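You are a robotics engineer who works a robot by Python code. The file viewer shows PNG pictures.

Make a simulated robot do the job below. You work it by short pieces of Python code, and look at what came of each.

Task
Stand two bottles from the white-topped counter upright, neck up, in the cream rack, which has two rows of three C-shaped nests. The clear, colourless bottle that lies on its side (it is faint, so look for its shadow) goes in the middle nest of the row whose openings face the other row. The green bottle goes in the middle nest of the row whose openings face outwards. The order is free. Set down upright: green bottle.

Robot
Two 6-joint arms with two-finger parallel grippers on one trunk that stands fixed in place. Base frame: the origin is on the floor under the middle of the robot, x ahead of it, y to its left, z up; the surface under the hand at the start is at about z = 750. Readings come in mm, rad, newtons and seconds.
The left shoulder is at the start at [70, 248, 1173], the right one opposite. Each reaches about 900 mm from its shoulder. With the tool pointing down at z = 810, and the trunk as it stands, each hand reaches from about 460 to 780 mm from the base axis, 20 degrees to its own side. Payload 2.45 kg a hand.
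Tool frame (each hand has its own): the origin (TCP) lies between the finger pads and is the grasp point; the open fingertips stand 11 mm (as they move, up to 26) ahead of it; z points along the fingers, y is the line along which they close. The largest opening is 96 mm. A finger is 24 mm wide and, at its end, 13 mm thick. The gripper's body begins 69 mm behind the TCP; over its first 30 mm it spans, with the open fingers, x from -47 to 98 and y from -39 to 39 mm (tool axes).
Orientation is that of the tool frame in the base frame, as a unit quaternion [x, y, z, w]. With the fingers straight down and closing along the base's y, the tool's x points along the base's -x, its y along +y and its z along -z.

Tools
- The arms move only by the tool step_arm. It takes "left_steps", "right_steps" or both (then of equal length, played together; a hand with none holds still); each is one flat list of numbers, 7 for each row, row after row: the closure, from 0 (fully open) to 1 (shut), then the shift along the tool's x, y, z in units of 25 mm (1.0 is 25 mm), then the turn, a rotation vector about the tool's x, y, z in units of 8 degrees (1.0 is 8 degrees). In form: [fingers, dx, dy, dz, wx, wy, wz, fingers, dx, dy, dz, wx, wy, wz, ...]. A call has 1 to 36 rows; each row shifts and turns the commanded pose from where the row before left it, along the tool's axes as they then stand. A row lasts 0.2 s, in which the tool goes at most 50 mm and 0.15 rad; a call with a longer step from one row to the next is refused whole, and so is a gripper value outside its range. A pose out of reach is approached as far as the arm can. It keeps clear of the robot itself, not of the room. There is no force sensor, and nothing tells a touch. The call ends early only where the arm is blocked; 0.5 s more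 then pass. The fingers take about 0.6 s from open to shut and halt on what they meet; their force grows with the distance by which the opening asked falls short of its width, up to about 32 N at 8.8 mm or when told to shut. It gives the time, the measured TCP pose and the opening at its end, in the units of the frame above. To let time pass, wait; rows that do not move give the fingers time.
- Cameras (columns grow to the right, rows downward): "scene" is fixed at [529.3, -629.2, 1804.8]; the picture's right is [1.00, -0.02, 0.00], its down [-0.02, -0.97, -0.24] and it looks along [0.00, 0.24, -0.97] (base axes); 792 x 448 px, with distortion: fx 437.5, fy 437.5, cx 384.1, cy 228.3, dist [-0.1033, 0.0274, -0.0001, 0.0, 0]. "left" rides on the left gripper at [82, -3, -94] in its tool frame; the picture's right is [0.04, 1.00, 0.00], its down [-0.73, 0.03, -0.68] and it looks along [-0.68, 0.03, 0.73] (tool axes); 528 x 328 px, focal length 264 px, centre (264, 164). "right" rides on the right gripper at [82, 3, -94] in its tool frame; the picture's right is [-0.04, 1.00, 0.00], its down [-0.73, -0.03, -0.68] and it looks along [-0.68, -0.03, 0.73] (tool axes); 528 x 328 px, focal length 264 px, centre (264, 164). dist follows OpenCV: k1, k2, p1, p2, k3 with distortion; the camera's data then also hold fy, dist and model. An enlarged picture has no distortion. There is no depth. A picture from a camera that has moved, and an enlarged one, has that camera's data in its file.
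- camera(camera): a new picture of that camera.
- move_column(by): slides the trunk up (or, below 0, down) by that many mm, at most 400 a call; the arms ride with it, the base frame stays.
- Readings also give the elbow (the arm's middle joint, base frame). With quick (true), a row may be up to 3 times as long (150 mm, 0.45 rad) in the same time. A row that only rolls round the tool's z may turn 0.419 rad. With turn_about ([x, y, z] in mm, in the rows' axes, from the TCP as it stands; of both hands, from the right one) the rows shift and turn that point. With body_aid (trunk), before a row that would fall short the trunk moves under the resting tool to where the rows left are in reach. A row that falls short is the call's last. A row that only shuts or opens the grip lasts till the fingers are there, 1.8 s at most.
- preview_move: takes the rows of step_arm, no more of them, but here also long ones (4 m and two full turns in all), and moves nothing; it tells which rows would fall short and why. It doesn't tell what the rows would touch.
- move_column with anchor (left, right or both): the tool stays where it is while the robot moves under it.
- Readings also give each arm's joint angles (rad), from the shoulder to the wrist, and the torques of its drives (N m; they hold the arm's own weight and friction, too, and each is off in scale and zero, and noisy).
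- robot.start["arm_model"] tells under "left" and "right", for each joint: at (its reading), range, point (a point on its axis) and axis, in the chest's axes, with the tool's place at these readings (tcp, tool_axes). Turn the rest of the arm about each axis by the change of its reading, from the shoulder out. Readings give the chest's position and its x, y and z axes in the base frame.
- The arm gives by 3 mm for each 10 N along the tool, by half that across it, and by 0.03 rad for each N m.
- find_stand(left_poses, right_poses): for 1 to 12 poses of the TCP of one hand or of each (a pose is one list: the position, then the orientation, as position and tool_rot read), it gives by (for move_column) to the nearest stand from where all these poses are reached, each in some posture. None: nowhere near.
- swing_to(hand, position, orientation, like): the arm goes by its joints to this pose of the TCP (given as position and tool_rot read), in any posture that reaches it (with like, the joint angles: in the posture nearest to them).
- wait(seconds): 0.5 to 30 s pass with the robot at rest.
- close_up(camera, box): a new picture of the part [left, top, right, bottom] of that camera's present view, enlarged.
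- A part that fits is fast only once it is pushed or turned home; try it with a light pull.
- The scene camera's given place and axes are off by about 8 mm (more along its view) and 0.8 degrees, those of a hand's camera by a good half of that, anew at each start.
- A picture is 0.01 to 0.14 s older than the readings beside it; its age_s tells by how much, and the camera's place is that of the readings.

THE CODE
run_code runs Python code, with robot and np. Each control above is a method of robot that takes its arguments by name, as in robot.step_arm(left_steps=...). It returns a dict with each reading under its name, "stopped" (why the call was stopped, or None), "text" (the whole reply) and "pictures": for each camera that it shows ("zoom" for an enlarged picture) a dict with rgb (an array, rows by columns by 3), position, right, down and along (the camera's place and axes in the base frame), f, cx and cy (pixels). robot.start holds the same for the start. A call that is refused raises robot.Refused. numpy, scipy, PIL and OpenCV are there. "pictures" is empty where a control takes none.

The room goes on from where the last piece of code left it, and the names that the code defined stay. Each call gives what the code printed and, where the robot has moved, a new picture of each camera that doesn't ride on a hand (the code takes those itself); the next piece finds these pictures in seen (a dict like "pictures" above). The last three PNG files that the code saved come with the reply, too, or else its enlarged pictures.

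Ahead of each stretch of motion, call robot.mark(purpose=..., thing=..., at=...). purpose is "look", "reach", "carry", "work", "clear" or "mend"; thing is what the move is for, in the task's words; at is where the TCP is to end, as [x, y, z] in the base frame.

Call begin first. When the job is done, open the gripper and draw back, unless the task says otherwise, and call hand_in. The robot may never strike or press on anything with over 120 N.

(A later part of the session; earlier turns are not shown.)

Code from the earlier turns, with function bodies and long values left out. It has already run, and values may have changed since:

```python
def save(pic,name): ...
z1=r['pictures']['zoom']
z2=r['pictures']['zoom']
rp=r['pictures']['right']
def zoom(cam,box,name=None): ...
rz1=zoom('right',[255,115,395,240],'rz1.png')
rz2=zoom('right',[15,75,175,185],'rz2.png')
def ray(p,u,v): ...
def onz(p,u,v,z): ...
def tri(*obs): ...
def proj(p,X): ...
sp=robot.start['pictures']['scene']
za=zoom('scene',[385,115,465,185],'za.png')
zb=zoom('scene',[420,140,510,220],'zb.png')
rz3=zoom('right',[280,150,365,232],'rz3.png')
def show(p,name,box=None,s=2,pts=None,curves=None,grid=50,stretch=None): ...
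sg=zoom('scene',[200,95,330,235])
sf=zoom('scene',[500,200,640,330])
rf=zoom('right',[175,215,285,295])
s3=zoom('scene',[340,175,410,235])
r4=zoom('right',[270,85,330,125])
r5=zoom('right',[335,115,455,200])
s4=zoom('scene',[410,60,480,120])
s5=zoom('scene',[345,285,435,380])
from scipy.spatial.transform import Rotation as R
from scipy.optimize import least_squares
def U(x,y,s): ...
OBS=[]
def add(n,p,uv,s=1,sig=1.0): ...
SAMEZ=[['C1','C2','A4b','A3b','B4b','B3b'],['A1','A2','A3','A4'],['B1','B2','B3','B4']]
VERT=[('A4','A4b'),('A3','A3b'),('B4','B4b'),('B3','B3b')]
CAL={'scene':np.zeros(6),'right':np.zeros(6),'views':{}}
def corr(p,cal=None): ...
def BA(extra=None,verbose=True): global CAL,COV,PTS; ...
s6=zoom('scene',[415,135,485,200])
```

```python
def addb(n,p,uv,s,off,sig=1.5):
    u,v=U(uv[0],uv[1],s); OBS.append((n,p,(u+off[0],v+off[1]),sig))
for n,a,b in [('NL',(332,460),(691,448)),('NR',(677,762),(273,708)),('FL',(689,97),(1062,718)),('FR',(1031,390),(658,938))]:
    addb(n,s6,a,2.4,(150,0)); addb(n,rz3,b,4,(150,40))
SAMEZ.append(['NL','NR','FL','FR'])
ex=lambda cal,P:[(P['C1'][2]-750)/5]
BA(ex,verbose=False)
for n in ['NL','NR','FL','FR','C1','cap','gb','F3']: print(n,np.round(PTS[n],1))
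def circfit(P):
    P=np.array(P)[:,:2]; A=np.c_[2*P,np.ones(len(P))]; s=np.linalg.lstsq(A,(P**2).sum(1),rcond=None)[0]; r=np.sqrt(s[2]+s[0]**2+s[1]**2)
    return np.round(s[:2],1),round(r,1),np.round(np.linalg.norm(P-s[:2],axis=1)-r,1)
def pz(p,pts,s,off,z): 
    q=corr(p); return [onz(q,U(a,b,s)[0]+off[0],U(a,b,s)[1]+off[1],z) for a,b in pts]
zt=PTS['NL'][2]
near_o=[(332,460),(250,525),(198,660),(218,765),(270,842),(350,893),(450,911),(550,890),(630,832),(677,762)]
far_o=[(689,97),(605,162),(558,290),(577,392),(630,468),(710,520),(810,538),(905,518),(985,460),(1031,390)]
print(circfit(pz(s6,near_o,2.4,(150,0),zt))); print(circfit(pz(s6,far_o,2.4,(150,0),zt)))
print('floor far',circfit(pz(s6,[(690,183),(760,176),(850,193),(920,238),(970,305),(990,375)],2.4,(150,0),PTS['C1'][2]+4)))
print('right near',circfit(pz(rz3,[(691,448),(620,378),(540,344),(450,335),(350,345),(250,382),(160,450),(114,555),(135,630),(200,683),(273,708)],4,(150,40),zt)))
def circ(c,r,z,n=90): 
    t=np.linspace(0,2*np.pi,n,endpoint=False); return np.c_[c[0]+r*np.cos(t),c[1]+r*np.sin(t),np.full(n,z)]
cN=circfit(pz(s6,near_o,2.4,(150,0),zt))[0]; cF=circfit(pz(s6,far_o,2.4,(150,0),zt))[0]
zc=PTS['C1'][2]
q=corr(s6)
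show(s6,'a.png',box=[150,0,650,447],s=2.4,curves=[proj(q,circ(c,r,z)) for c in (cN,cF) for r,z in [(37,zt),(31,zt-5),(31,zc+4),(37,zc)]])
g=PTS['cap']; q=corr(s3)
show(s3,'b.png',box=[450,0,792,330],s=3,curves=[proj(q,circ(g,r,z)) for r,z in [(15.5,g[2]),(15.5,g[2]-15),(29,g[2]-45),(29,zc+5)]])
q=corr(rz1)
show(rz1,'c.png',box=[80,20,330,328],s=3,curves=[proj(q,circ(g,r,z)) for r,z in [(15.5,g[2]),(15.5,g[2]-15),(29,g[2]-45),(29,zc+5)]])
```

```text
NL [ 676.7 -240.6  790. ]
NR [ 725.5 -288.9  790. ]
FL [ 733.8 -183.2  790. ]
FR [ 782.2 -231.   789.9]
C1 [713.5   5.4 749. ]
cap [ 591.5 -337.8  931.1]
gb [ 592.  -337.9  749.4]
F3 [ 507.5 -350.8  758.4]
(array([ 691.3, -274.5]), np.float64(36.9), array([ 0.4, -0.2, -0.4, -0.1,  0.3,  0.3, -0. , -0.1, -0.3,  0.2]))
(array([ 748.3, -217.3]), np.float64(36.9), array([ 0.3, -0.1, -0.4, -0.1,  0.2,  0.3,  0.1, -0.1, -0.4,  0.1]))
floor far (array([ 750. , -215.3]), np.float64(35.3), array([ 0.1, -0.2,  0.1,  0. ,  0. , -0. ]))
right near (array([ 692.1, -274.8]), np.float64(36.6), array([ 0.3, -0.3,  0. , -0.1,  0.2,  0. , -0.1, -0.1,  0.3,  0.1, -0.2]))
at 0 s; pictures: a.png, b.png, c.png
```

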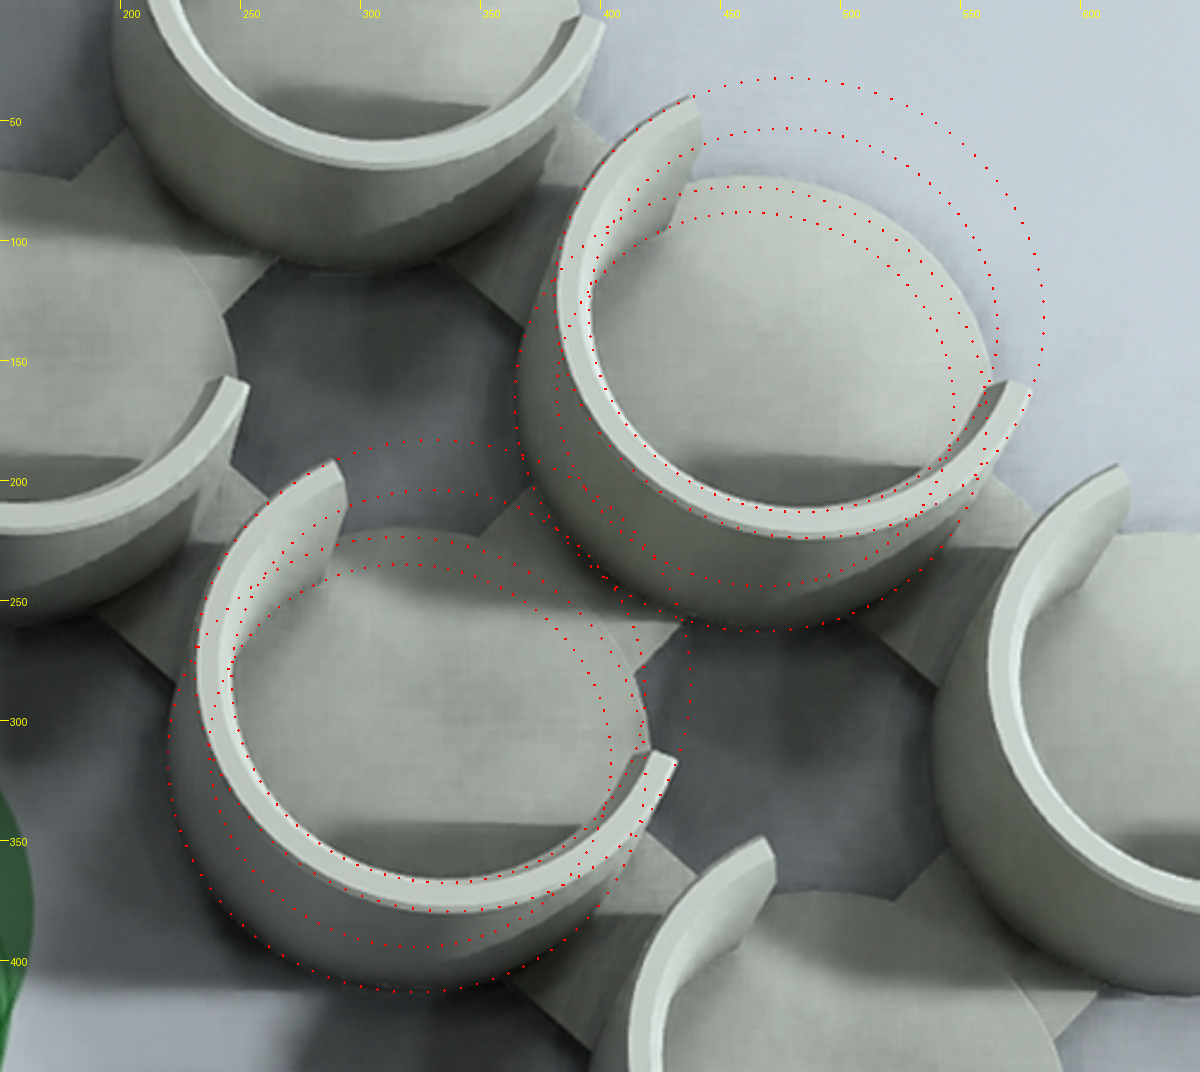

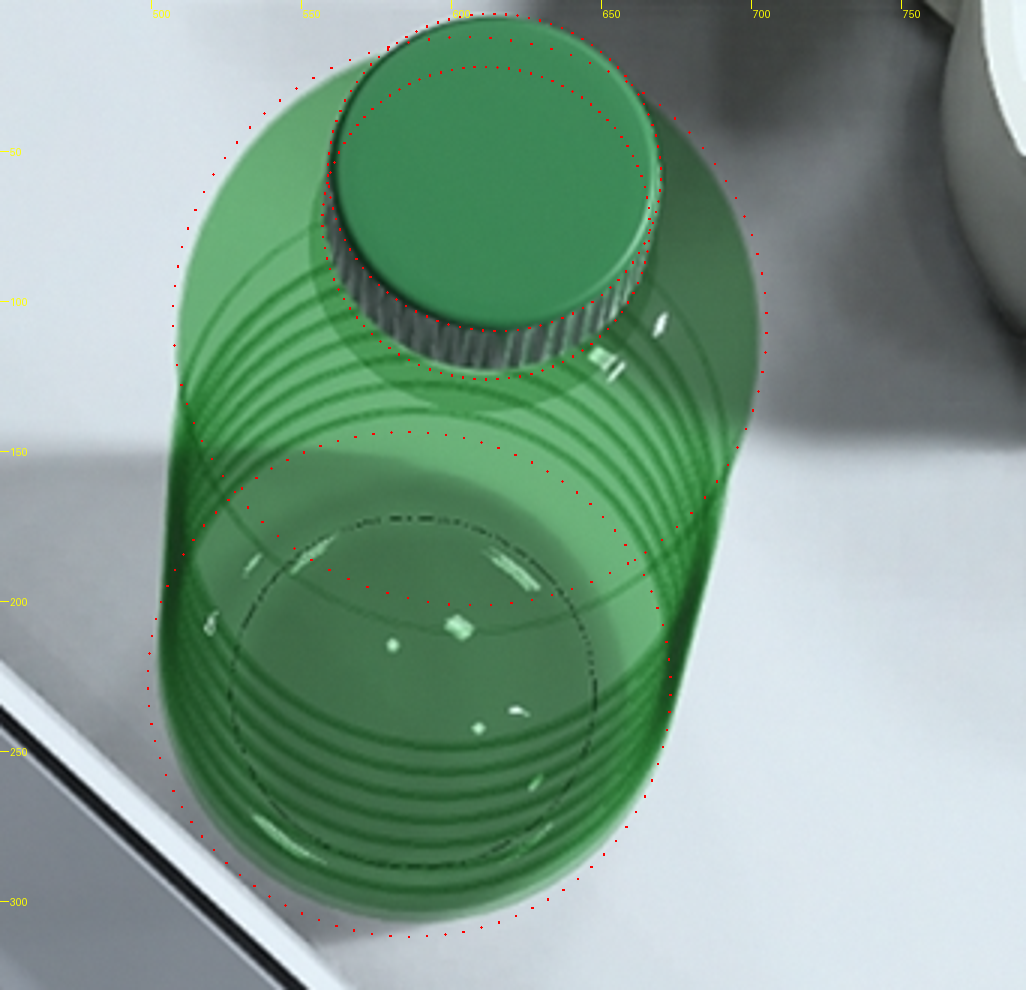

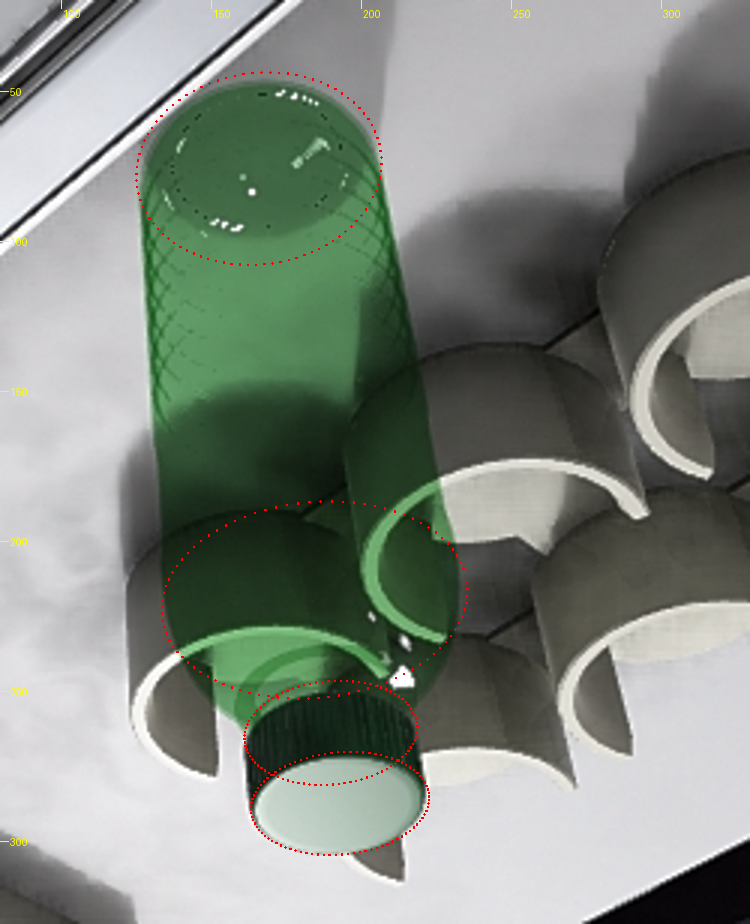

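```python
from scipy.spatial.transform import Slerp
def tool(az,pitch):
    # fingers point to azimuth az, pitch deg below horizontal, camera underneath
    a,p=np.radians([az,pitch]); h=np.array([np.cos(a),np.sin(a),0]); Z=np.array([0,0,1.])
    z=h*np.cos(p)-Z*np.sin(p); x=-h*np.sin(p)-Z*np.cos(p); return R.from_matrix(np.stack([x,np.cross(z,x),z],1))
CMD=[np.array(robot.start['right_position'],float),R.from_quat(robot.start['right_tool_rot'])]
def rows_from(poses,grips,start=None):
    p,r=start or CMD; out=[]
    for (p2,r2),g in zip(poses,grips):
        out+=[float(g)]+list(r.inv().apply(p2-p)/25)+list((r.inv()*r2).as_rotvec()/np.radians(8)); p,r=p2,r2
    return [float(v) for v in out]
def ease(n):
    t=np.arange(1,n+1)/n; return 0.5*(t*t*(3-2*t))+0.5*(t-np.sin(2*np.pi*t)/(2*np.pi))*0+0.5*t
def line(p2,r2,n,start=None):
    p,r=start or CMD; sl=Slerp([0,1],R.concatenate([r,r2]))
    return [(p+(np.array(p2)-p)*s,sl(min(s,1))) for s in ease(n)]
def chk(rows):
    A=np.array(rows).reshape(-1,7); return len(A),round(np.linalg.norm(A[:,1:4],axis=1).max()*25,1),round(np.linalg.norm(A[:,4:],axis=1).max()*np.radians(8),3)
LOG=[]
def go(poses,grips):
    global CMD,last
    if np.isscalar(grips): grips=[grips]*len(poses)
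    rows=rows_from(poses,grips); print(chk(rows))
    last=robot.step_arm(right_steps=rows); CMD=[np.array(poses[-1][0],float),poses[-1][1]]
    mp=np.array(last['right_position']); mr=R.from_quat(last['right_tool_rot'])
    print('stopped',last['stopped'],'pos',mp,'err',np.round(mp-CMD[0],1),'rot err',np.round((mr*CMD[1].inv()).as_rotvec(),4),'width',last['right_width'])
    print('q',last['right_joint angles'],'tau',last['right_joint torques'],'chest',last['chest position']); LOG.append(last)
    return last
q=corr(s5)
print('bottom',tri((q,389,405),(corr(rz2),155,212)))
for z in (784,788):
    nk=onz(q,428.5,33,z); bt=onz(q,389,405,z); print(nk,bt,np.linalg.norm(nk-bt),np.degrees(np.arctan2(*(nk-bt)[[1,0]])),np.linalg.norm(onz(q,356,195,z)-onz(q,463,206,z)))
G=np.array([591.8,-337.9,861.]); RG=tool(0,42)
b=(nk-bt)/np.linalg.norm(nk-bt); azb=np.degrees(np.arctan2(b[1],b[0]))
RC=tool(azb,132); RP=tool(40,42)
C=bt+b*110+[0,0,3]
seq=[(G,RG),(G+[0,0,65],RG),(np.array([748.3,-217.3,926]),RG),(np.array([748.3,-217.3,866]),RG),(np.array([680,-230,930]),RG),(C+[0,70,100],RC),(C,RC),(C+[0,0,120],RC),(np.array([691,-275,925]),RP),(np.array([691,-275,865]),RP)]
print(robot.preview_move(right_steps=rows_from(seq,[0]*len(seq)))['text'])
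```

```text
bottom (array([ 550.4, -728.9,  786.1]), [0.4, 0.4])
[ 575.28390178 -552.5211532   784.        ] [ 550.74710081 -728.9098286   784.        ] 178.08711186393458 82.08060870647158 52.65005688507626
[ 575.12514342 -552.81548842  788.        ] [ 550.68522742 -728.50768298  788.        ] 177.38392465551757 82.08060870647158 52.44216510595468
right hand would fall short: row 1, 2, 3, 4, 5, 6 (row 1: joint 4 at its end (1 is at the shoulder); short by 100.0 mm and 0.279 rad; another posture of the arm reaches the last pose; with body_aid the robot looks for a place from which the rows are in reach)
at 0 s; pictures: scene
```

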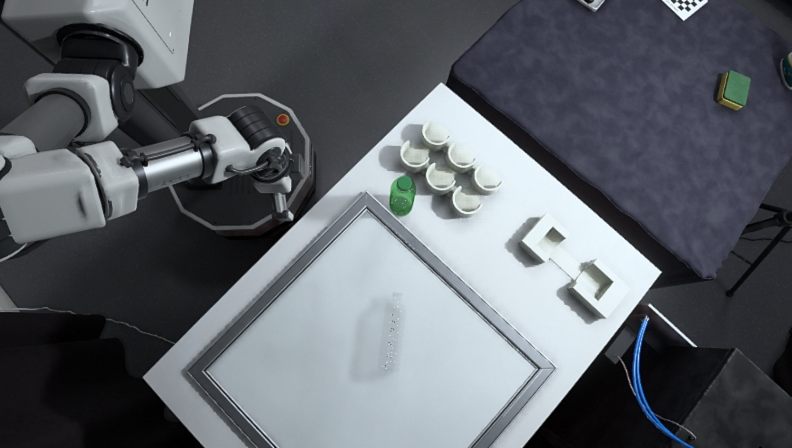

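```python
AM=robot.start['arm_model']['right']
at=np.array(AM['at']); rng=np.array(AM['range']); PT=np.array(AM['point']); AX=np.array(AM['axis'])
CH=np.array(robot.start['chest position'],float); CA=np.array(robot.start['chest axes']).T
act=[0,1,3,4,5,6]
def fk(q,dz=0,allp=False):
    Rm=np.eye(3); t=np.zeros(3); pts=[]
    for i in range(7):
        pts.append(Rm@PT[i]+t)
        if i==2: continue
        Ri=R.from_rotvec(AX[i]/np.linalg.norm(AX[i])*(q[i]-at[i])).as_matrix()
        t=t+Rm@(PT[i]-Ri@PT[i]); Rm=Rm@Ri
    p=CH+[0,0,dz]+CA@(Rm@np.array(AM['tcp'])+t); M=CA@Rm@np.array(AM['tool_axes']).T
    if allp: return p,R.from_matrix(M),[CH+[0,0,dz]+CA@x for x in pts]
    return p,R.from_matrix(M)
print(fk(at)[0],fk(at)[1].as_quat())
def ik(p,r,q0,dz=0,lim=True):
    def f(x):
        q=np.zeros(7); q[act]=x; pp,rr=fk(q,dz); return np.r_[pp-p,(rr*r.inv()).as_rotvec()*200]
    x0=np.array(q0)[act]
    if lim: s=least_squares(f,np.clip(x0,rng[act,0]+1e-4,rng[act,1]-1e-4),bounds=(rng[act,0],rng[act,1]))
    else: s=least_squares(f,x0,method='lm')
    q=np.zeros(7); q[act]=s.x; return q,np.linalg.norm(s.fun)
def allik(p,r,dz=0,n=30):
    rs=np.random.RandomState(0); S=[]
    for _ in range(n):
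        q,e=ik(p,r,rs.uniform(rng[:,0],rng[:,1]),dz)
        if e<.5 and not any(np.abs(q-s).max()<.05 for s in S): S.append(q)
    return S
np.set_printoptions(precision=2,suppress=True,linewidth=160)
for p_,r_ in seq:
    print(p_)
    for q_ in allik(p_,r_): print('   ',q_,'elbow',np.round(fk(q_,allp=True)[2][3]))
qq=at
for p_,r_ in line(G,RG,8):
    qq,e=ik(p_,r_,qq,lim=False); print(p_,qq,round(e,1))
```

```text
[ 364.22352 -377.40238 1045.72524] [-4.00311051e-04  9.99999774e-01 -2.99230729e-04  4.50221174e-04]
[ 591.8 -337.9  861. ]
    [ 2.05  0.35  0.    2.04 -0.17  0.81 -0.21] elbow [ 398. -376. 1307.]
[ 591.8 -337.9  926. ]
    [ 2.23  0.38  0.    2.12 -0.1   0.71 -0.3 ] elbow [ 363. -389. 1364.]
[ 748.3 -217.3  926. ]
    [ 2.06 -0.07  0.    1.55  0.08  0.33 -0.01] elbow [ 416. -220. 1321.]
[ 748.3 -217.3  866. ]
    [ 1.92 -0.07  0.    1.47  0.09  0.39 -0.02] elbow [ 433. -222. 1272.]
[ 680 -230  930]
    [ 2.15 -0.06  0.    1.84  0.03  0.52  0.03] elbow [ 400. -227. 1354.]
[ 565.84 -549.56  891.  ]
    [2.01 0.38 0.   1.46 1.82 0.91 2.42] elbow [ 398. -388. 1294.]
    [ 2.01  0.38  0.    1.46 -1.32 -0.91 -0.72] elbow [ 398. -388. 1294.]
[ 565.84 -619.56  791.  ]
    [1.72 0.46 0.   1.15 1.84 0.79 2.33] elbow [ 408. -414. 1193.]
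    [ 1.72  0.46  0.    1.15 -1.3  -0.79 -0.81] elbow [ 408. -414. 1193.]
[ 565.84 -619.56  911.  ]
    [2.04 0.52 0.   1.35 1.78 0.93 2.26] elbow [ 376. -434. 1292.]
    [ 2.04  0.52  0.    1.35 -1.36 -0.93 -0.88] elbow [ 376. -434. 1292.]
[ 691 -275  925]
    [ 2.08  0.32  0.    1.58 -1.54  0.53  0.66] elbow [ 397. -365. 1321.]
    [ 2.08  0.32  0.    1.58  1.6  -0.53 -2.48] elbow [ 397. -365. 1321.]
[ 691 -275  865]
    [ 1.94  0.3   0.    1.5  -1.42  0.58  0.55] elbow [ 416. -358. 1273.]
    [ 1.94  0.3   0.    1.5   1.72 -0.58 -2.6 ] elbow [ 416. -359. 1273.]
[ 387.35 -374.36 1029.55] [ 2.89  0.75  0.    2.32 -1.14 -0.79  0.71] 0.0
[ 413.94 -369.62 1007.62] [ 2.8   0.72  0.    2.32 -1.32 -0.63  0.86] 0.0
[ 445.76 -363.94  981.39] [ 2.68  0.67  0.    2.31 -1.66 -0.47  1.17] 0.0
[ 480.2 -357.8  953. ] [ 2.53  0.6   0.    2.29 -2.25 -0.39  1.76] 0.0
[ 514.64 -351.66  924.61] [ 2.38  0.52  0.    2.24 -2.84 -0.45  2.36] 0.0
[ 546.46 -345.98  898.38] [ 2.24  0.45  0.    2.17 -3.14 -0.6   2.69] 0.0
[ 573.05 -341.24  876.45] [ 2.13  0.39  0.    2.1  -3.26 -0.73  2.85] 0.0
[ 591.8 -337.9  861. ] [ 2.05  0.35  0.    2.04 -3.31 -0.82  2.93] 0.0
at 0 s; pictures: none, as the robot has not moved
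```

```python
zG=RG.apply([0,0,1]); PG=G-zG*95
qPG=ik(PG,RG,[2.05,.35,0,2.04,-.17,.81,-.21])[0]; print(PG,qPG)
def jpath(qa,qb,n=10,dz=0):
    for s in np.linspace(0,1,n+1):
        p,r=fk(qa+(qb-qa)*s,dz); print(round(s,2),np.round(p),'z',r.apply([0,0,1]),'x',r.apply([1,0,0]),'cam',np.round(p+r.apply([98,0,-80])))
jpath(at,qPG)
```

```text
[ 521.2  -337.9   924.57] [ 2.27  0.52  0.    2.34 -0.09  0.89 -0.46]
0.0 [ 364. -377. 1046.] z [ 0. -0. -1.] x [-1. -0. -0.] cam [ 266. -377. 1126.]
0.1 [ 376. -345. 1030.] z [ 0.03  0.14 -0.99] x [-1.   -0.05 -0.04] cam [ 276. -361. 1106.]
0.2 [ 391. -317. 1018.] z [ 0.08  0.26 -0.96] x [-0.99 -0.06 -0.1 ] cam [ 287. -344. 1085.]
0.3 [ 409. -295. 1007.] z [ 0.15  0.35 -0.93] x [-0.98 -0.05 -0.18] cam [ 301. -327. 1063.]
0.4 [ 429. -279.  997.] z [ 0.24  0.4  -0.88] x [-0.96 -0.02 -0.27] cam [ 316. -314. 1041.]
0.5 [ 450. -271.  986.] z [ 0.34  0.42 -0.84] x [-0.93  0.02 -0.36] cam [ 332. -303. 1018.]
0.6 [ 471. -271.  975.] z [ 0.44  0.4  -0.8 ] x [-0.89  0.06 -0.45] cam [ 349. -298.  995.]
0.7 [ 490. -279.  962.] z [ 0.53  0.35 -0.77] x [-0.84  0.09 -0.54] cam [ 365. -298.  971.]
0.8 [ 505. -293.  949.] z [ 0.62  0.26 -0.74] x [-0.78  0.09 -0.62] cam [ 380. -305.  947.]
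0.9 [ 516. -314.  936.] z [ 0.69  0.14 -0.71] x [-0.72  0.06 -0.69] cam [ 390. -319.  925.]
1.0 [ 521. -338.  925.] z [ 0.74  0.   -0.67] x [-0.67 -0.   -0.74] cam [ 396. -338.  905.]
at 0 s; pictures: none, as the robot has not moved
```

```python
PG=G-zG*105
qPG=ik(PG,RG,qPG)[0]
robot.mark(purpose='reach',thing='green bottle',at=[float(v) for v in G])
def swing(p,r,like):
    global CMD,last
    last=robot.swing_to(hand='right',position=[float(v) for v in p],orientation=[float(v) for v in r.as_quat()],like=[float(v) for v in like])
    CMD=[np.array(p,float),r]; print(last['text']); LOG.append(last)
    print('err',np.array(last['right_position'])-p,(R.from_quat(last['right_tool_rot'])*r.inv()).as_rotvec()*1000)
swing(PG,RG,qPG)
VIEW=1
def Z(cam,box):
    z=robot.close_up(camera=cam,box=box)['pictures']['zoom']; z['cam']=cam; z['view']=VIEW if cam=='right' else None; return z
def Cam(cam):
    z=robot.camera(camera=cam)['pictures'][cam]; z['cam']=cam; z['view']=VIEW if cam=='right' else None; return z
h1=Cam('right')
show(h1,'a.png',s=2,pts=proj(corr(h1),np.array(list(PTS.values()))),curves=[proj(corr(h1),circ(PTS['cap'],r,z)) for r,z in [(15.3,931),(28,886),(28,830)]])
```

```text
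time_s: 3.2
left_position: [679.3, 247.1, 1043.3]
left_tool_rot: [0.001, 1.0, 0.0, -0.001]
left_width: 95.8
left_joint angles: [2.222, 0.0, 0.0, 1.154, 0.0, -1.063, -0.002]
left_joint torques: [23.87, -0.79, -0.13, -7.91, 0.43, 0.2, -0.35]
left_elbow: [388.6, 249.7, 1376.2]
right_position: [512.8, -338.4, 931.0]
right_tool_rot: [-0.001, 0.914, 0.001, 0.405]
right_width: 95.9
right_joint angles: [2.302, 0.555, 0.0, 2.386, -0.073, 0.906, -0.506]
right_joint torques: [16.14, -7.12, -1.27, -1.47, -0.42, 0.83, 0.09]
right_elbow: [326.2, -450.0, 1366.1]
trunk travel left (down, up): [-658.0, 182.0]
chest position: [5.1, 0.1, 1173.4]
chest axes: [[1.0, 0.0, -0.0041], [0.0, 1.0, 0.0007], [0.0041, -0.0007, 1.0]]
err [-0.97 -0.5  -0.26] [1.01 3.54 2.64]
at 3 s; pictures: scene, a.png
```

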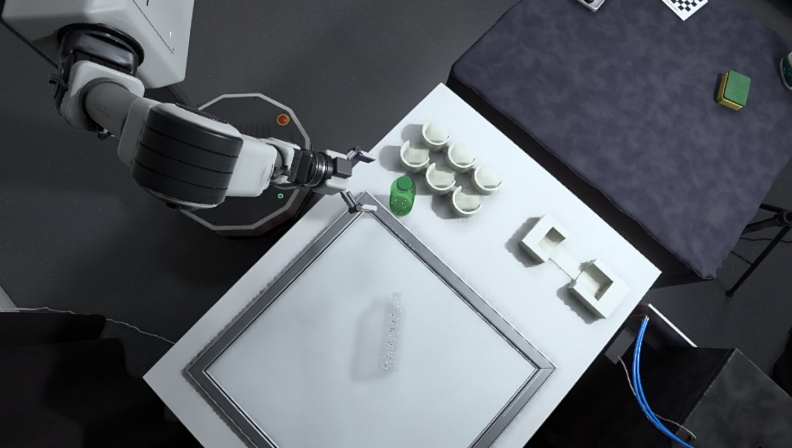

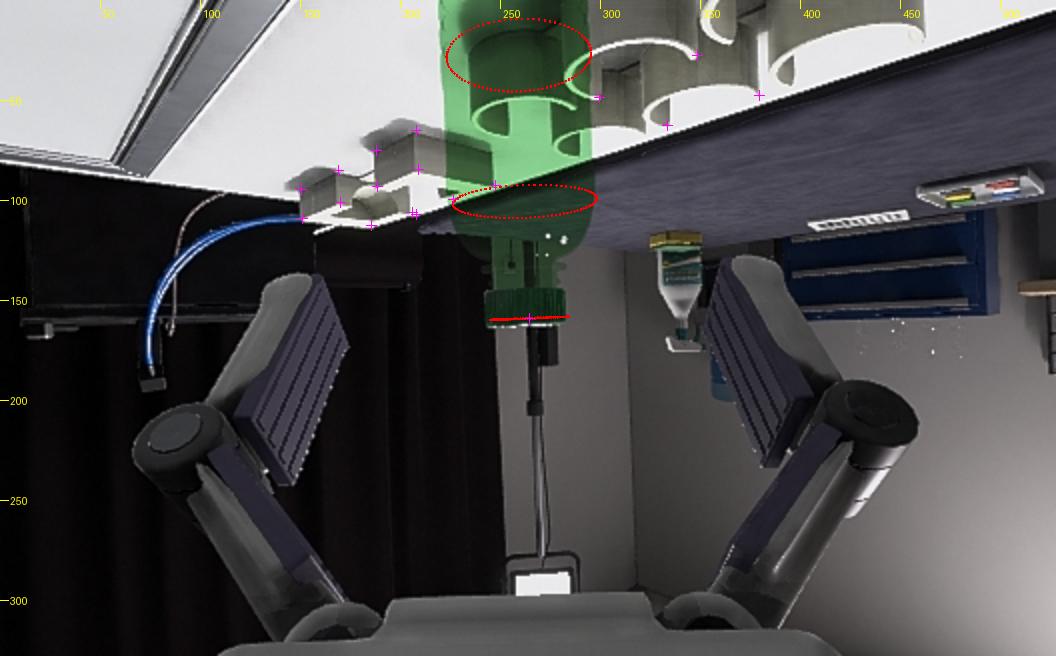

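```python
a1=Z('right',[135,50,255,125]); show(a1,'a.png',s=2,pts=proj(corr(a1),np.array(list(PTS.values()))))
a2=Z('right',[270,0,390,75]); show(a2,'b.png',s=2,pts=proj(corr(a2),np.array(list(PTS.values()))))
a3=Z('right',[205,100,325,175]); show(a3,'c.png',s=2,pts=proj(corr(a3),np.array(list(PTS.values()))))
```

```text
at 3 s; pictures: a.png, b.png, c.png
```

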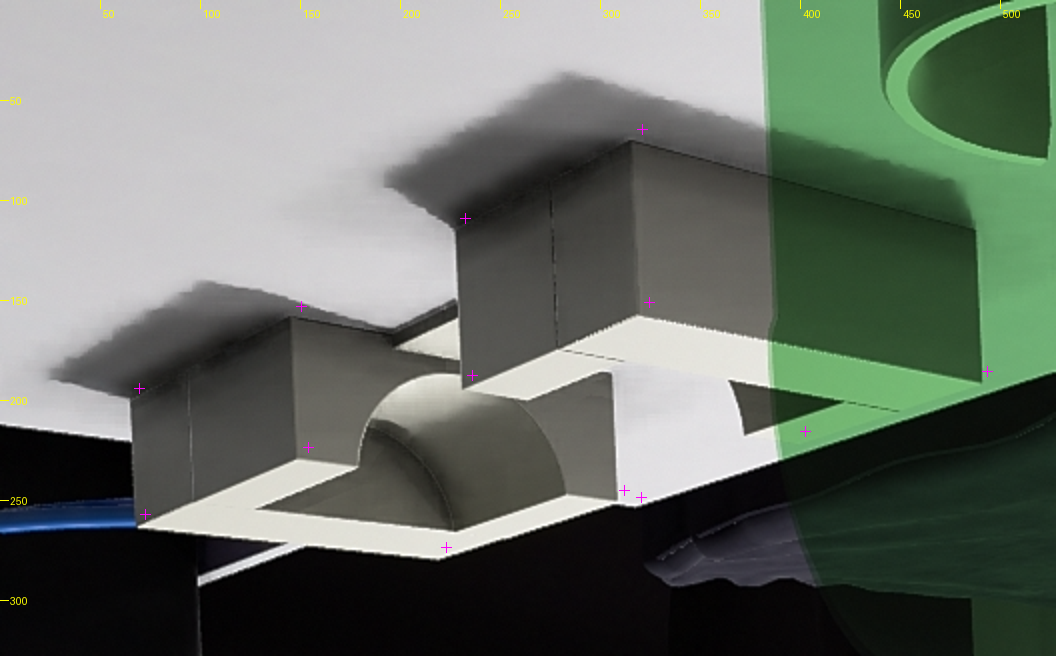

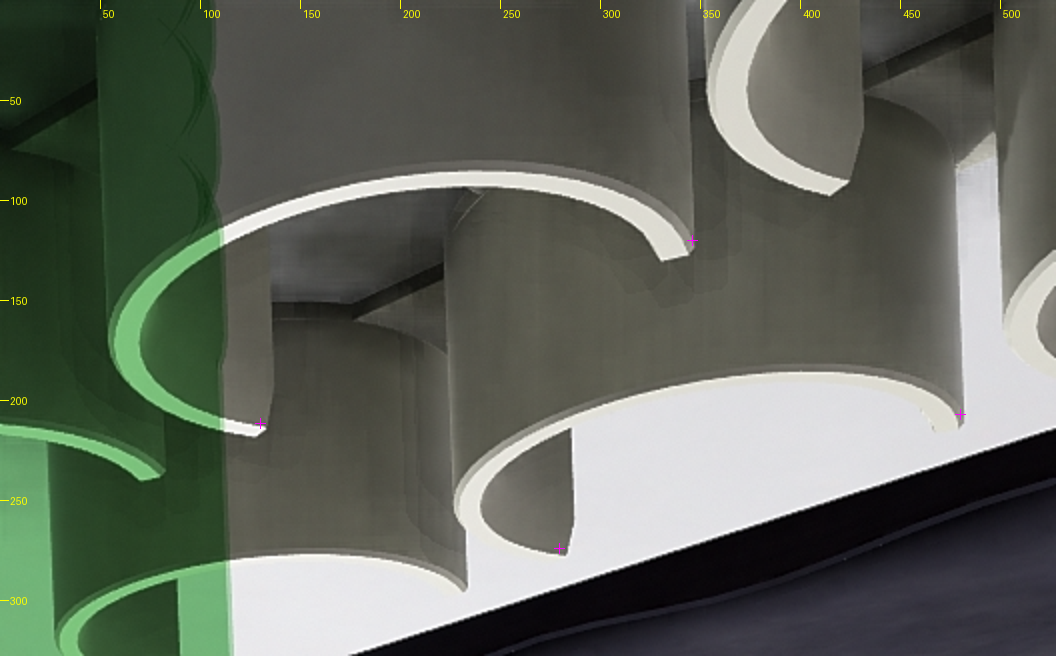

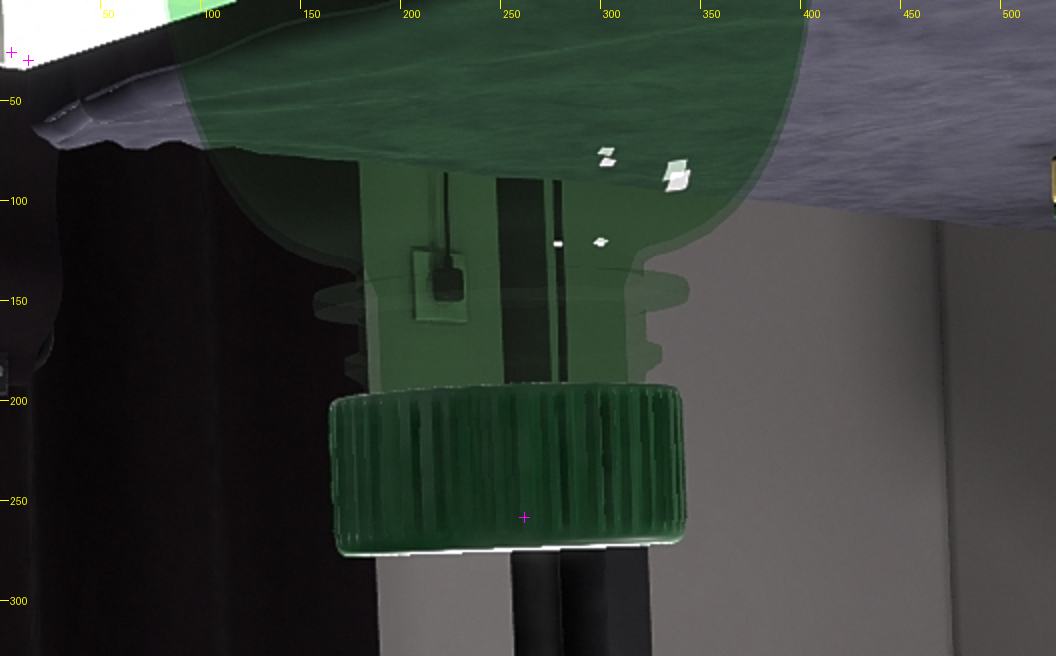

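```python
for n,uv in [('A4b',(632,140)),('A3b',(456,229)),('A4',(639,316)),('A3',(462,388)),('A1',(981,382)),('B4b',(292,317)),('B3b',(131,398)),('B4',(300,458)),('B3',(137,527)),('B2',(440,560)),('B1',(616,499)),('C2',(637,507))]:
    add(n,a1,uv,2)
for n,uv in [('NL',(691,253)),('NR',(257,436)),('FL',(961,427)),('FR',(566,555))]: add(n,a2,uv,2,2)
add('cap',a3,(511,550),2,2)
ex=lambda cal,P:[(P['C1'][2]-750)/10]
BA(ex)
def tcp(): return np.array(last['right_position'],float),R.from_quat(last['right_tool_rot'])
p_,r_=tcp()
fing=[p_+r_.apply([x,y,z]) for x in (-12,12) for y in (-48,48) for z in (11,-10)]+[p_+r_.apply([x,y,11]) for x in (-12,12) for y in (-61,61)]
s7=Z('scene',[330,138,420,222]); show(s7,'a.png',s=2.2,box=[150,0,650,447],pts=proj(corr(s7),fing))
show(h1,'b.png',s=3,box=[100,110,430,260],pts=proj(corr(h1),fing))
```

```text
scene [  3.5  -0.2  19.  -20.5   6.4   5.6] [4.2 4.  8.  3.8 4.8 3.2]
right [-0.5 -2.5 -4.5  0.8  9.9  9. ] [2.8 2.3 2.6 2.4 3.2 2.4]
view 0 [-0.1 -0.  -0.1 -0.2  0.9  0.7]
view 1 [ 0.1 -0.   0.1  0.3 -0.   0.1]
A1 [ 934.3 -373.8  788.2] [5.  3.5 3.8] [0.2, 0.2, 0.2]
A2 [ 986.1 -425.5  788.3] [5.5 3.7 3.8] [0.3, 0.3]
A3 [ 917.7 -492.5  788.3] [4.8 3.8 3.8] [0.4, 0.2, 0.4]
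A3b [ 917.7 -492.4  751.7] [4.8 3.8 4.2] [1.3, 0.7, 0.0]
A4 [ 867.4 -439.9  788.3] [4.2 3.5 3.8] [0.6, 0.3, 0.4]
A4b [ 867.5 -439.9  751.8] [4.2 3.5 4.2] [1.4, 0.6, 0.2]
B1 [1046.2 -487.4  788.3] [6.2 4.  3.9] [0.5, 0.2, 0.9]
B2 [1119.3 -561.5  788.5] [7.1 4.5 3.9] [0.2, 0.1, 0.8]
B3 [1051.  -628.2  788.5] [6.3 4.8 3.9] [0.5, 0.6, 0.4]
B3b [1050.9 -628.2  751.7] [6.3 4.8 4.2] [0.4, 0.5, 0.4]
B4 [ 979.1 -553.7  788.3] [5.4 4.2 3.9] [0.4, 1.1, 0.5]
B4b [ 979.1 -553.8  751.8] [5.4 4.2 4.2] [0.5, 0.6, 0.2]
C1 [706.3  -0.9 751.7] [3.2 5.3 4.2] [0.2, 0.3]
C2 [1227.5 -522.   751.8] [8.4 4.5 4.3] [0.2, 0.3, 0.4]
F1 [ 502.6 -306.9  765. ] [2.1 3.2 4.3] [0.1, 0.1]
F2 [ 502.5 -338.7  764.3] [2.1 3.1 4.3] [0.4, 0.2]
F3 [ 502.7 -352.   761.4] [2.2 3.1 4.5] [0.4, 0.2]
FL [ 726.3 -187.   792.2] [3.  3.8 3.8] [0.5, 0.3, 0.4]
FR [ 773.7 -233.7  791.9] [3.5 3.6 3.8] [1.8, 1.2, 1.4]
NL [ 669.9 -243.5  792.3] [2.5 3.5 3.8] [0.8, 0.9, 0.3]
NR [ 718.  -291.1  792.2] [2.9 3.3 3.8] [0.5, 0.4, 0.3]
cap [ 586.2 -339.2  931.4] [1.7 2.9 2.4] [0.1, 0.4, 0.2]
gb [ 586.1 -339.4  752.4] [2.4 3.4 5.6] [0.3, 0.7]
at 3 s; pictures: a.png, b.png
```

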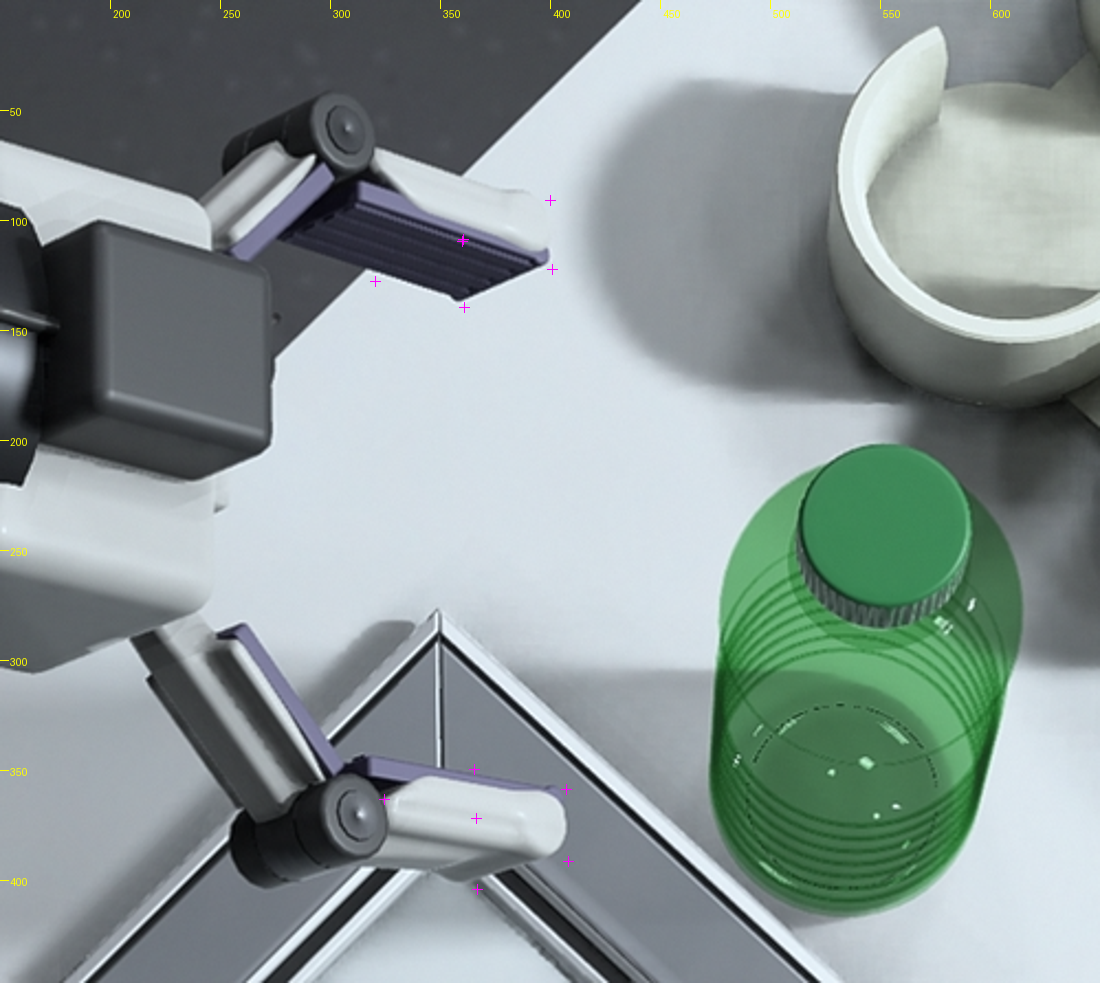

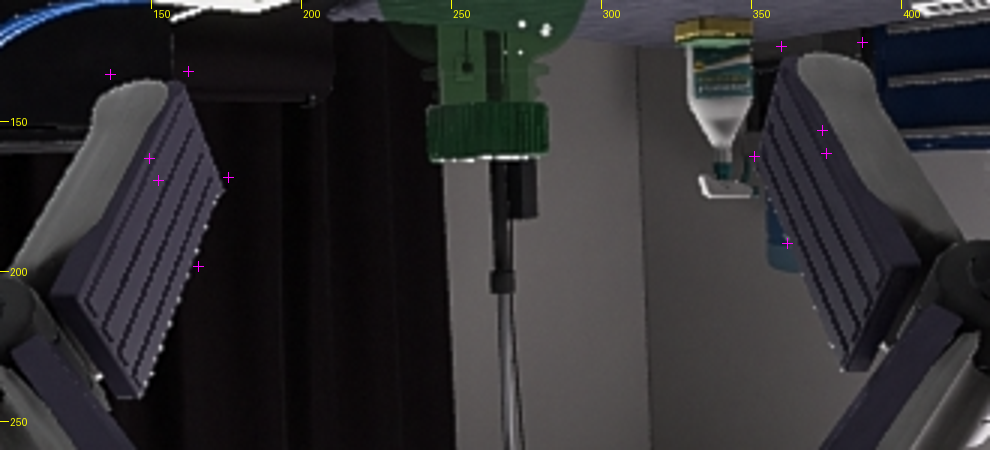

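```python
P1,R1=tcp()
def Ub(uv,s,off): u,v=U(uv[0],uv[1],s); return np.array([u+off[0],v+off[1]])
FO=[(s7,(-11.5,48,10),Ub((548,262),2.2,(150,0)),2.),(s7,(11.5,48,10),Ub((459,301),2.2,(150,0)),2.),
    (h1,(11.5,-48,10),Ub((182,84),3,(100,110)),1.5),(h1,(-11.5,-48,10),Ub((224,188),3,(100,110)),1.5),(h1,(11.5,48,10),Ub((788,60),3,(100,110)),1.5),(h1,(-11.5,48,10),Ub((758,165),3,(100,110)),1.5)]
SYM=[(Ub((76,297),3,(100,110)),Ub((893,268),3,(100,110))),(Ub((139,398),3,(100,110)),Ub((846,370),3,(100,110)))]
def ex(cal,P):
    r=[(P['C1'][2]-750)/10]
    for p,X,uv,sig in FO: r+=list((proj(corr(p,cal),P1+R1.apply(X))[0]-uv)/sig)
    q=corr(h1,cal)
    for a,b in SYM:
        X=[]
        for uv,y in ((a,-48),(b,48)):
            o,d=ray(q,*uv); o=R1.inv().apply(o-P1); d=R1.inv().apply(d); X.append(o+d*(y-o[1])/d[1])
        r+=list((X[0]-X[1])[[0,2]]/1.0)
    return r
BA(ex); print(np.round(ex(CAL,PTS),1))
def nests():
    zt=np.mean([PTS[n][2] for n in ('NL','NR','FL','FR')])
    a=circfit(pz(s6,near_o,2.4,(150,0),zt)); b=circfit(pz(s6,far_o,2.4,(150,0),zt)); print(a[:2],b[:2],zt); return a[0],b[0],zt
cN,cF,zt=nests()
```

```text
scene [  2.5  -0.   21.9 -20.5   7.7   5.4] [4.1 3.2 4.2 3.4 4.5 3. ]
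right [-0.1 -3.6 -2.9  0.4  9.3  8.7] [0.7 0.7 1.  2.2 3.  2.3]
view 0 [-0.2  0.1  0.  -0.6  1.2  1.1]
view 1 [ 0.2 -0.2 -0.   0.7 -0.4 -0.3]
A1 [ 934.  -373.8  787.4] [2.8 1.4 1.3] [0.2, 0.2, 0.3]
A2 [ 985.8 -425.4  787.5] [3.1 1.6 1.3] [0.3, 0.3]
A3 [ 917.5 -492.3  787.5] [2.8 1.5 1.2] [0.5, 0.1, 0.3]
A3b [ 917.5 -492.2  751. ] [2.8 1.5 1.4] [1.3, 0.8, 0.1]
A4 [ 867.2 -439.8  787.5] [2.4 1.2 1.2] [0.7, 0.2, 0.4]
A4b [ 867.3 -439.7  751.1] [2.4 1.2 1.4] [1.3, 0.6, 0.1]
B1 [1045.7 -487.3  787.5] [3.6 1.8 1.4] [0.5, 0.1, 1.0]
B2 [1118.8 -561.3  787.7] [4.1 2.2 1.4] [0.2, 0.3, 0.7]
B3 [1050.5 -627.8  787.8] [3.7 2.2 1.4] [0.5, 0.7, 0.4]
B3b [1050.5 -627.8  751. ] [3.7 2.2 1.5] [0.4, 0.4, 0.4]
B4 [ 978.7 -553.3  787.5] [3.2 1.8 1.4] [0.5, 1.1, 0.6]
B4b [ 978.7 -553.5  751.1] [3.2 1.8 1.5] [0.5, 0.7, 0.1]
C1 [706.3  -1.7 751. ] [1.9 2.1 1.5] [0.2, 0.4]
C2 [1227.  -521.9  751.1] [5.  2.4 1.5] [0.2, 0.4, 0.2]
F1 [ 503.  -306.9  763.8] [1.1 0.8 1.8] [0.0, 0.0]
F2 [ 503.  -338.7  763.1] [1.1 0.7 1.8] [0.6, 0.3]
F3 [ 503.1 -352.   760.2] [1.3 0.8 2.2] [0.5, 0.3]
FL [ 726.2 -187.6  791.5] [1.7 1.3 1.1] [0.6, 0.2, 0.6]
FR [ 773.6 -234.   791.2] [1.9 1.2 1.1] [1.8, 1.4, 1.3]
NL [ 670.  -243.9  791.6] [1.4 0.9 1.1] [0.8, 0.6, 0.5]
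NR [ 717.9 -291.3  791.5] [1.6 0.9 1.1] [0.5, 0.4, 0.4]
cap [ 586.3 -339.1  930.1] [0.8 0.4 0.5] [0.3, 0.3, 0.1]
gb [ 586.4 -339.5  751.3] [1.5 1.5 3.9] [0.3, 0.7]
[ 0.1 -0.6  0.7  0.5  0.2  0.3  0.1 -0.3 -0.3 -0.9 -0.1 -0.1  0.1  0.5 -0.3 -0.2 -0.5]
(array([ 684.3, -277.2]), np.float64(36.4)) (array([ 740.4, -221. ]), np.float64(36.3)) 791.4536085804114
at 3 s; pictures: none, as the robot has not moved
```

```python
G=np.array([586.4,-339.2,864.])
robot.mark(purpose='reach',thing='green bottle',at=[float(v) for v in G])
Gc=G+[0.7,0.3,0.2]
ps=line(Gc,RG,6)
go(ps+[(Gc,RG)]*2,[0,0,0,0.05,0.1,0.15,0.15,0.52])
VIEW=2
s8=Z('scene',[355,150,445,230]); show(s8,'a.png',s=2,box=[150,0,650,447],curves=[proj(corr(s8),circ(PTS['cap'],r,z)) for r,z in [(15.1,930),(27.5,757)]])
h2=Cam('right'); show(h2,'b.png',s=2)
```

```text
(8, np.float64(20.2), np.float64(0.0))
stopped None pos [ 586.7 -339.2  865.1] err [-0.4 -0.3  0.9] rot err [0.01 0.   0.  ] width 51.5
q [2.066, 0.367, 0.0, 2.073, -0.169, 0.831, -0.23] tau [19.64, -3.62, -1.32, -2.64, -0.3, 0.73, 0.06] chest [5.3, 0.5, 1173.4]
at 5 s; pictures: scene, a.png, b.png
```

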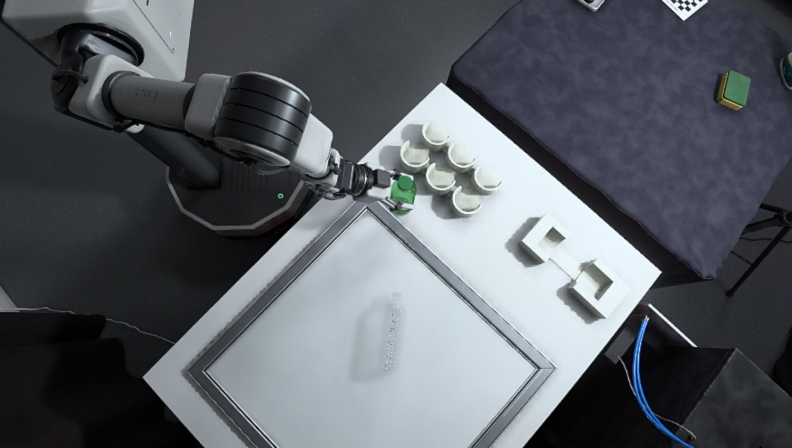

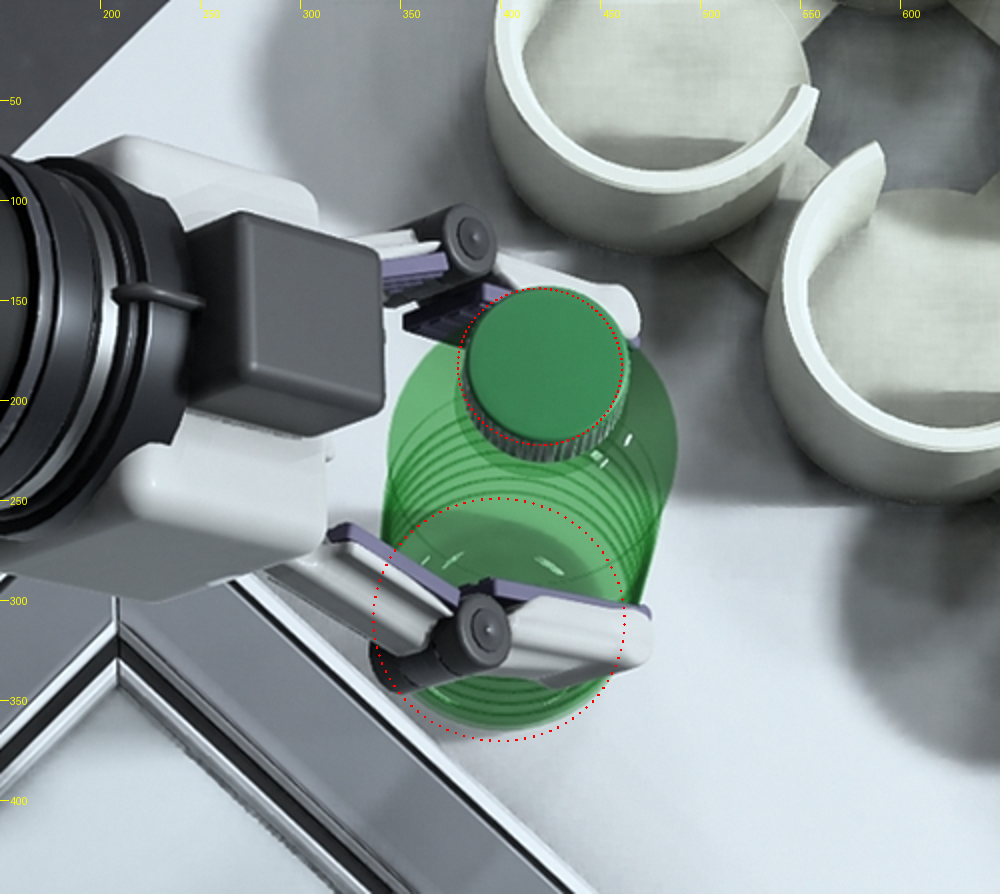

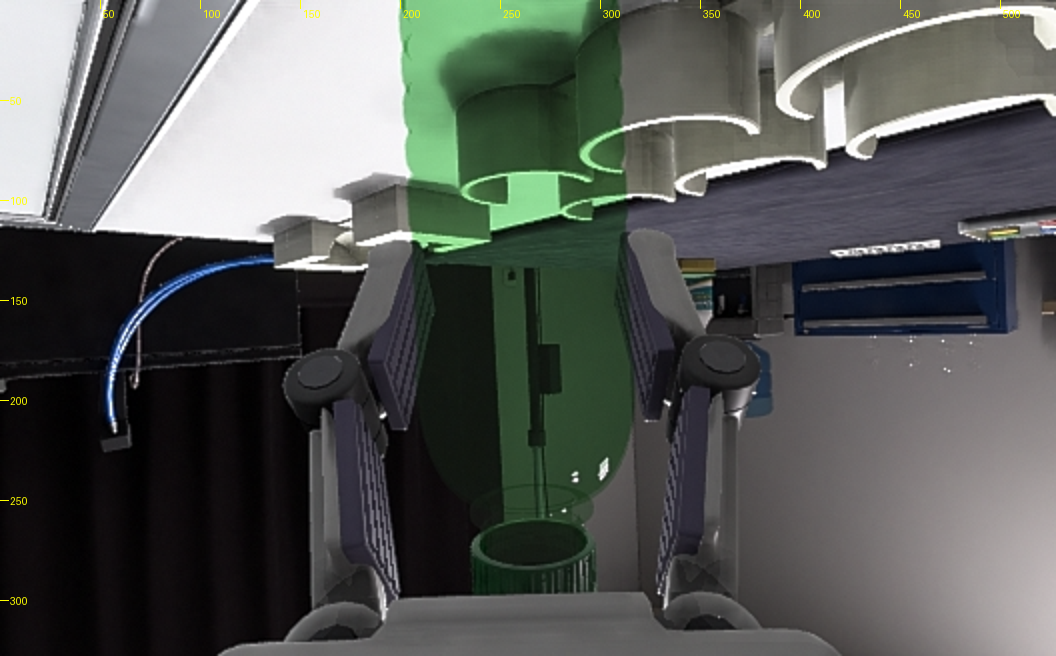

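```python
np.set_printoptions(precision=3,suppress=True,linewidth=160)
def bez(ctrl,n,r2=None,start=None,rwin=(0,1)):
    p,r=start or CMD; C=np.array([p]+[np.array(c,float) for c in ctrl]); t=np.linspace(0,1,400)[:,None]
    from math import comb
    k=len(C)-1; B=sum(comb(k,i)*t**i*(1-t)**(k-i)*C[i] for i in range(k+1))
    L=np.r_[0,np.cumsum(np.linalg.norm(np.diff(B,axis=0),axis=1))]; L/=L[-1]
    sl=Slerp([0,1],R.concatenate([r,r2 if r2 is not None else r])); out=[]
    for s in ease(n):
        s=min(s,1); u=np.clip((s-rwin[0])/(rwin[1]-rwin[0]),0,1)
        out.append((np.array([np.interp(s,L,B[:,j]) for j in range(3)]),sl(u)))
    return out
Pg,Rg=tcp()
# bottle in the hand: bottom centre and axis in tool axes
gbot=Rg.inv().apply(np.array([586.9,-339.1,751.0])-Pg); gax=Rg.inv().apply([0,0,1.])
print(gbot,gax)
H=np.r_[cF,799.]-RG.apply(gbot)
ps=bez([CMD[0]+[0,0,85],CMD[0]+[0,0,85],H+[-30,-20,25],H+[0,0,30],H],11)
for p,_ in ps: b_=p+RG.apply(gbot); print(np.round(b_), round(np.linalg.norm(b_[:2]-cN)))
print(robot.preview_move(right_steps=rows_from(ps,[.52]*len(ps)))['text'])
```

```text
[84.527 -0.526 76.64 ] [-0.742  0.005 -0.67 ]
[ 588. -339.  765.] 115
[ 589. -339.  785.] 114
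[ 595. -333.  807.] 105
[ 613. -319.  821.] 83
[ 635. -302.  826.] 55
[ 658. -284.  827.] 27
[ 681. -266.  826.] 12
[ 702. -249.  824.] 33
[ 721. -235.  820.] 56
[ 736. -224.  812.] 74
[ 740. -221.  799.] 79
every row is in reach
at 5 s; pictures: scene
```

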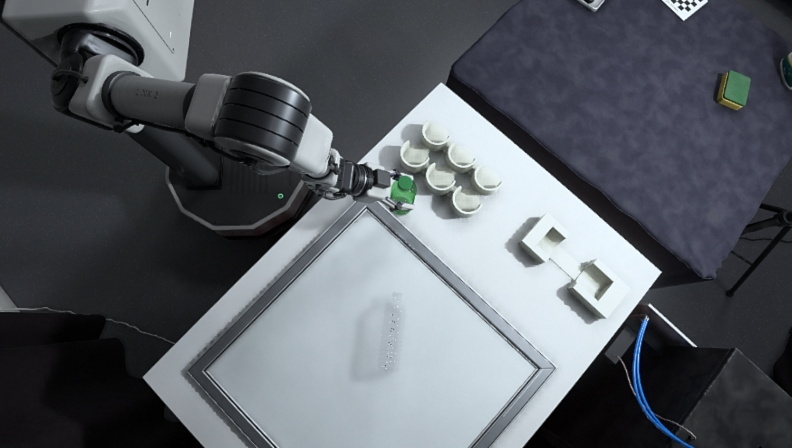

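```python
robot.mark(purpose='carry',thing='green bottle',at=[float(v) for v in H-[0,0,44]])
go(ps,.52)
VIEW=3
Pn,Rn=tcp(); bb=Pn+Rn.apply(gbot); ax=Rn.apply(gax); print(bb,ax)
s9=Z('scene',[420,110,500,185]); q=corr(s9)
show(s9,'a.png',s=2.4,box=[150,0,650,447],curves=[proj(q,circ(bb+ax*h,r,(bb+ax*h)[2])) for r,h in [(15.1,179),(20,0),(26.7,10)]]+[proj(q,circ(cF,36.3,zt))])
show(s9,'b.png',s=2.4,box=[150,0,650,447])
h3=Cam('right'); show(h3,'c.png',s=2)
```

```text
(11, np.float64(29.4), np.float64(0.0))
stopped None pos [ 740.3 -220.7  914.2] err [ 0.3 -0.2  1.1] rot err [ 0.001 -0.    -0.002] width 51.2
q [2.056, -0.066, 0.0, 1.599, 0.059, 0.386, 0.01] tau [24.22, 0.25, -1.18, -5.38, -0.17, 0.99, 0.14] chest [5.5, 0.3, 1172.5]
[ 740.707 -221.134  800.101] [-0.002  0.005  1.   ]
at 9 s; pictures: scene, a.png, b.png, c.png
```

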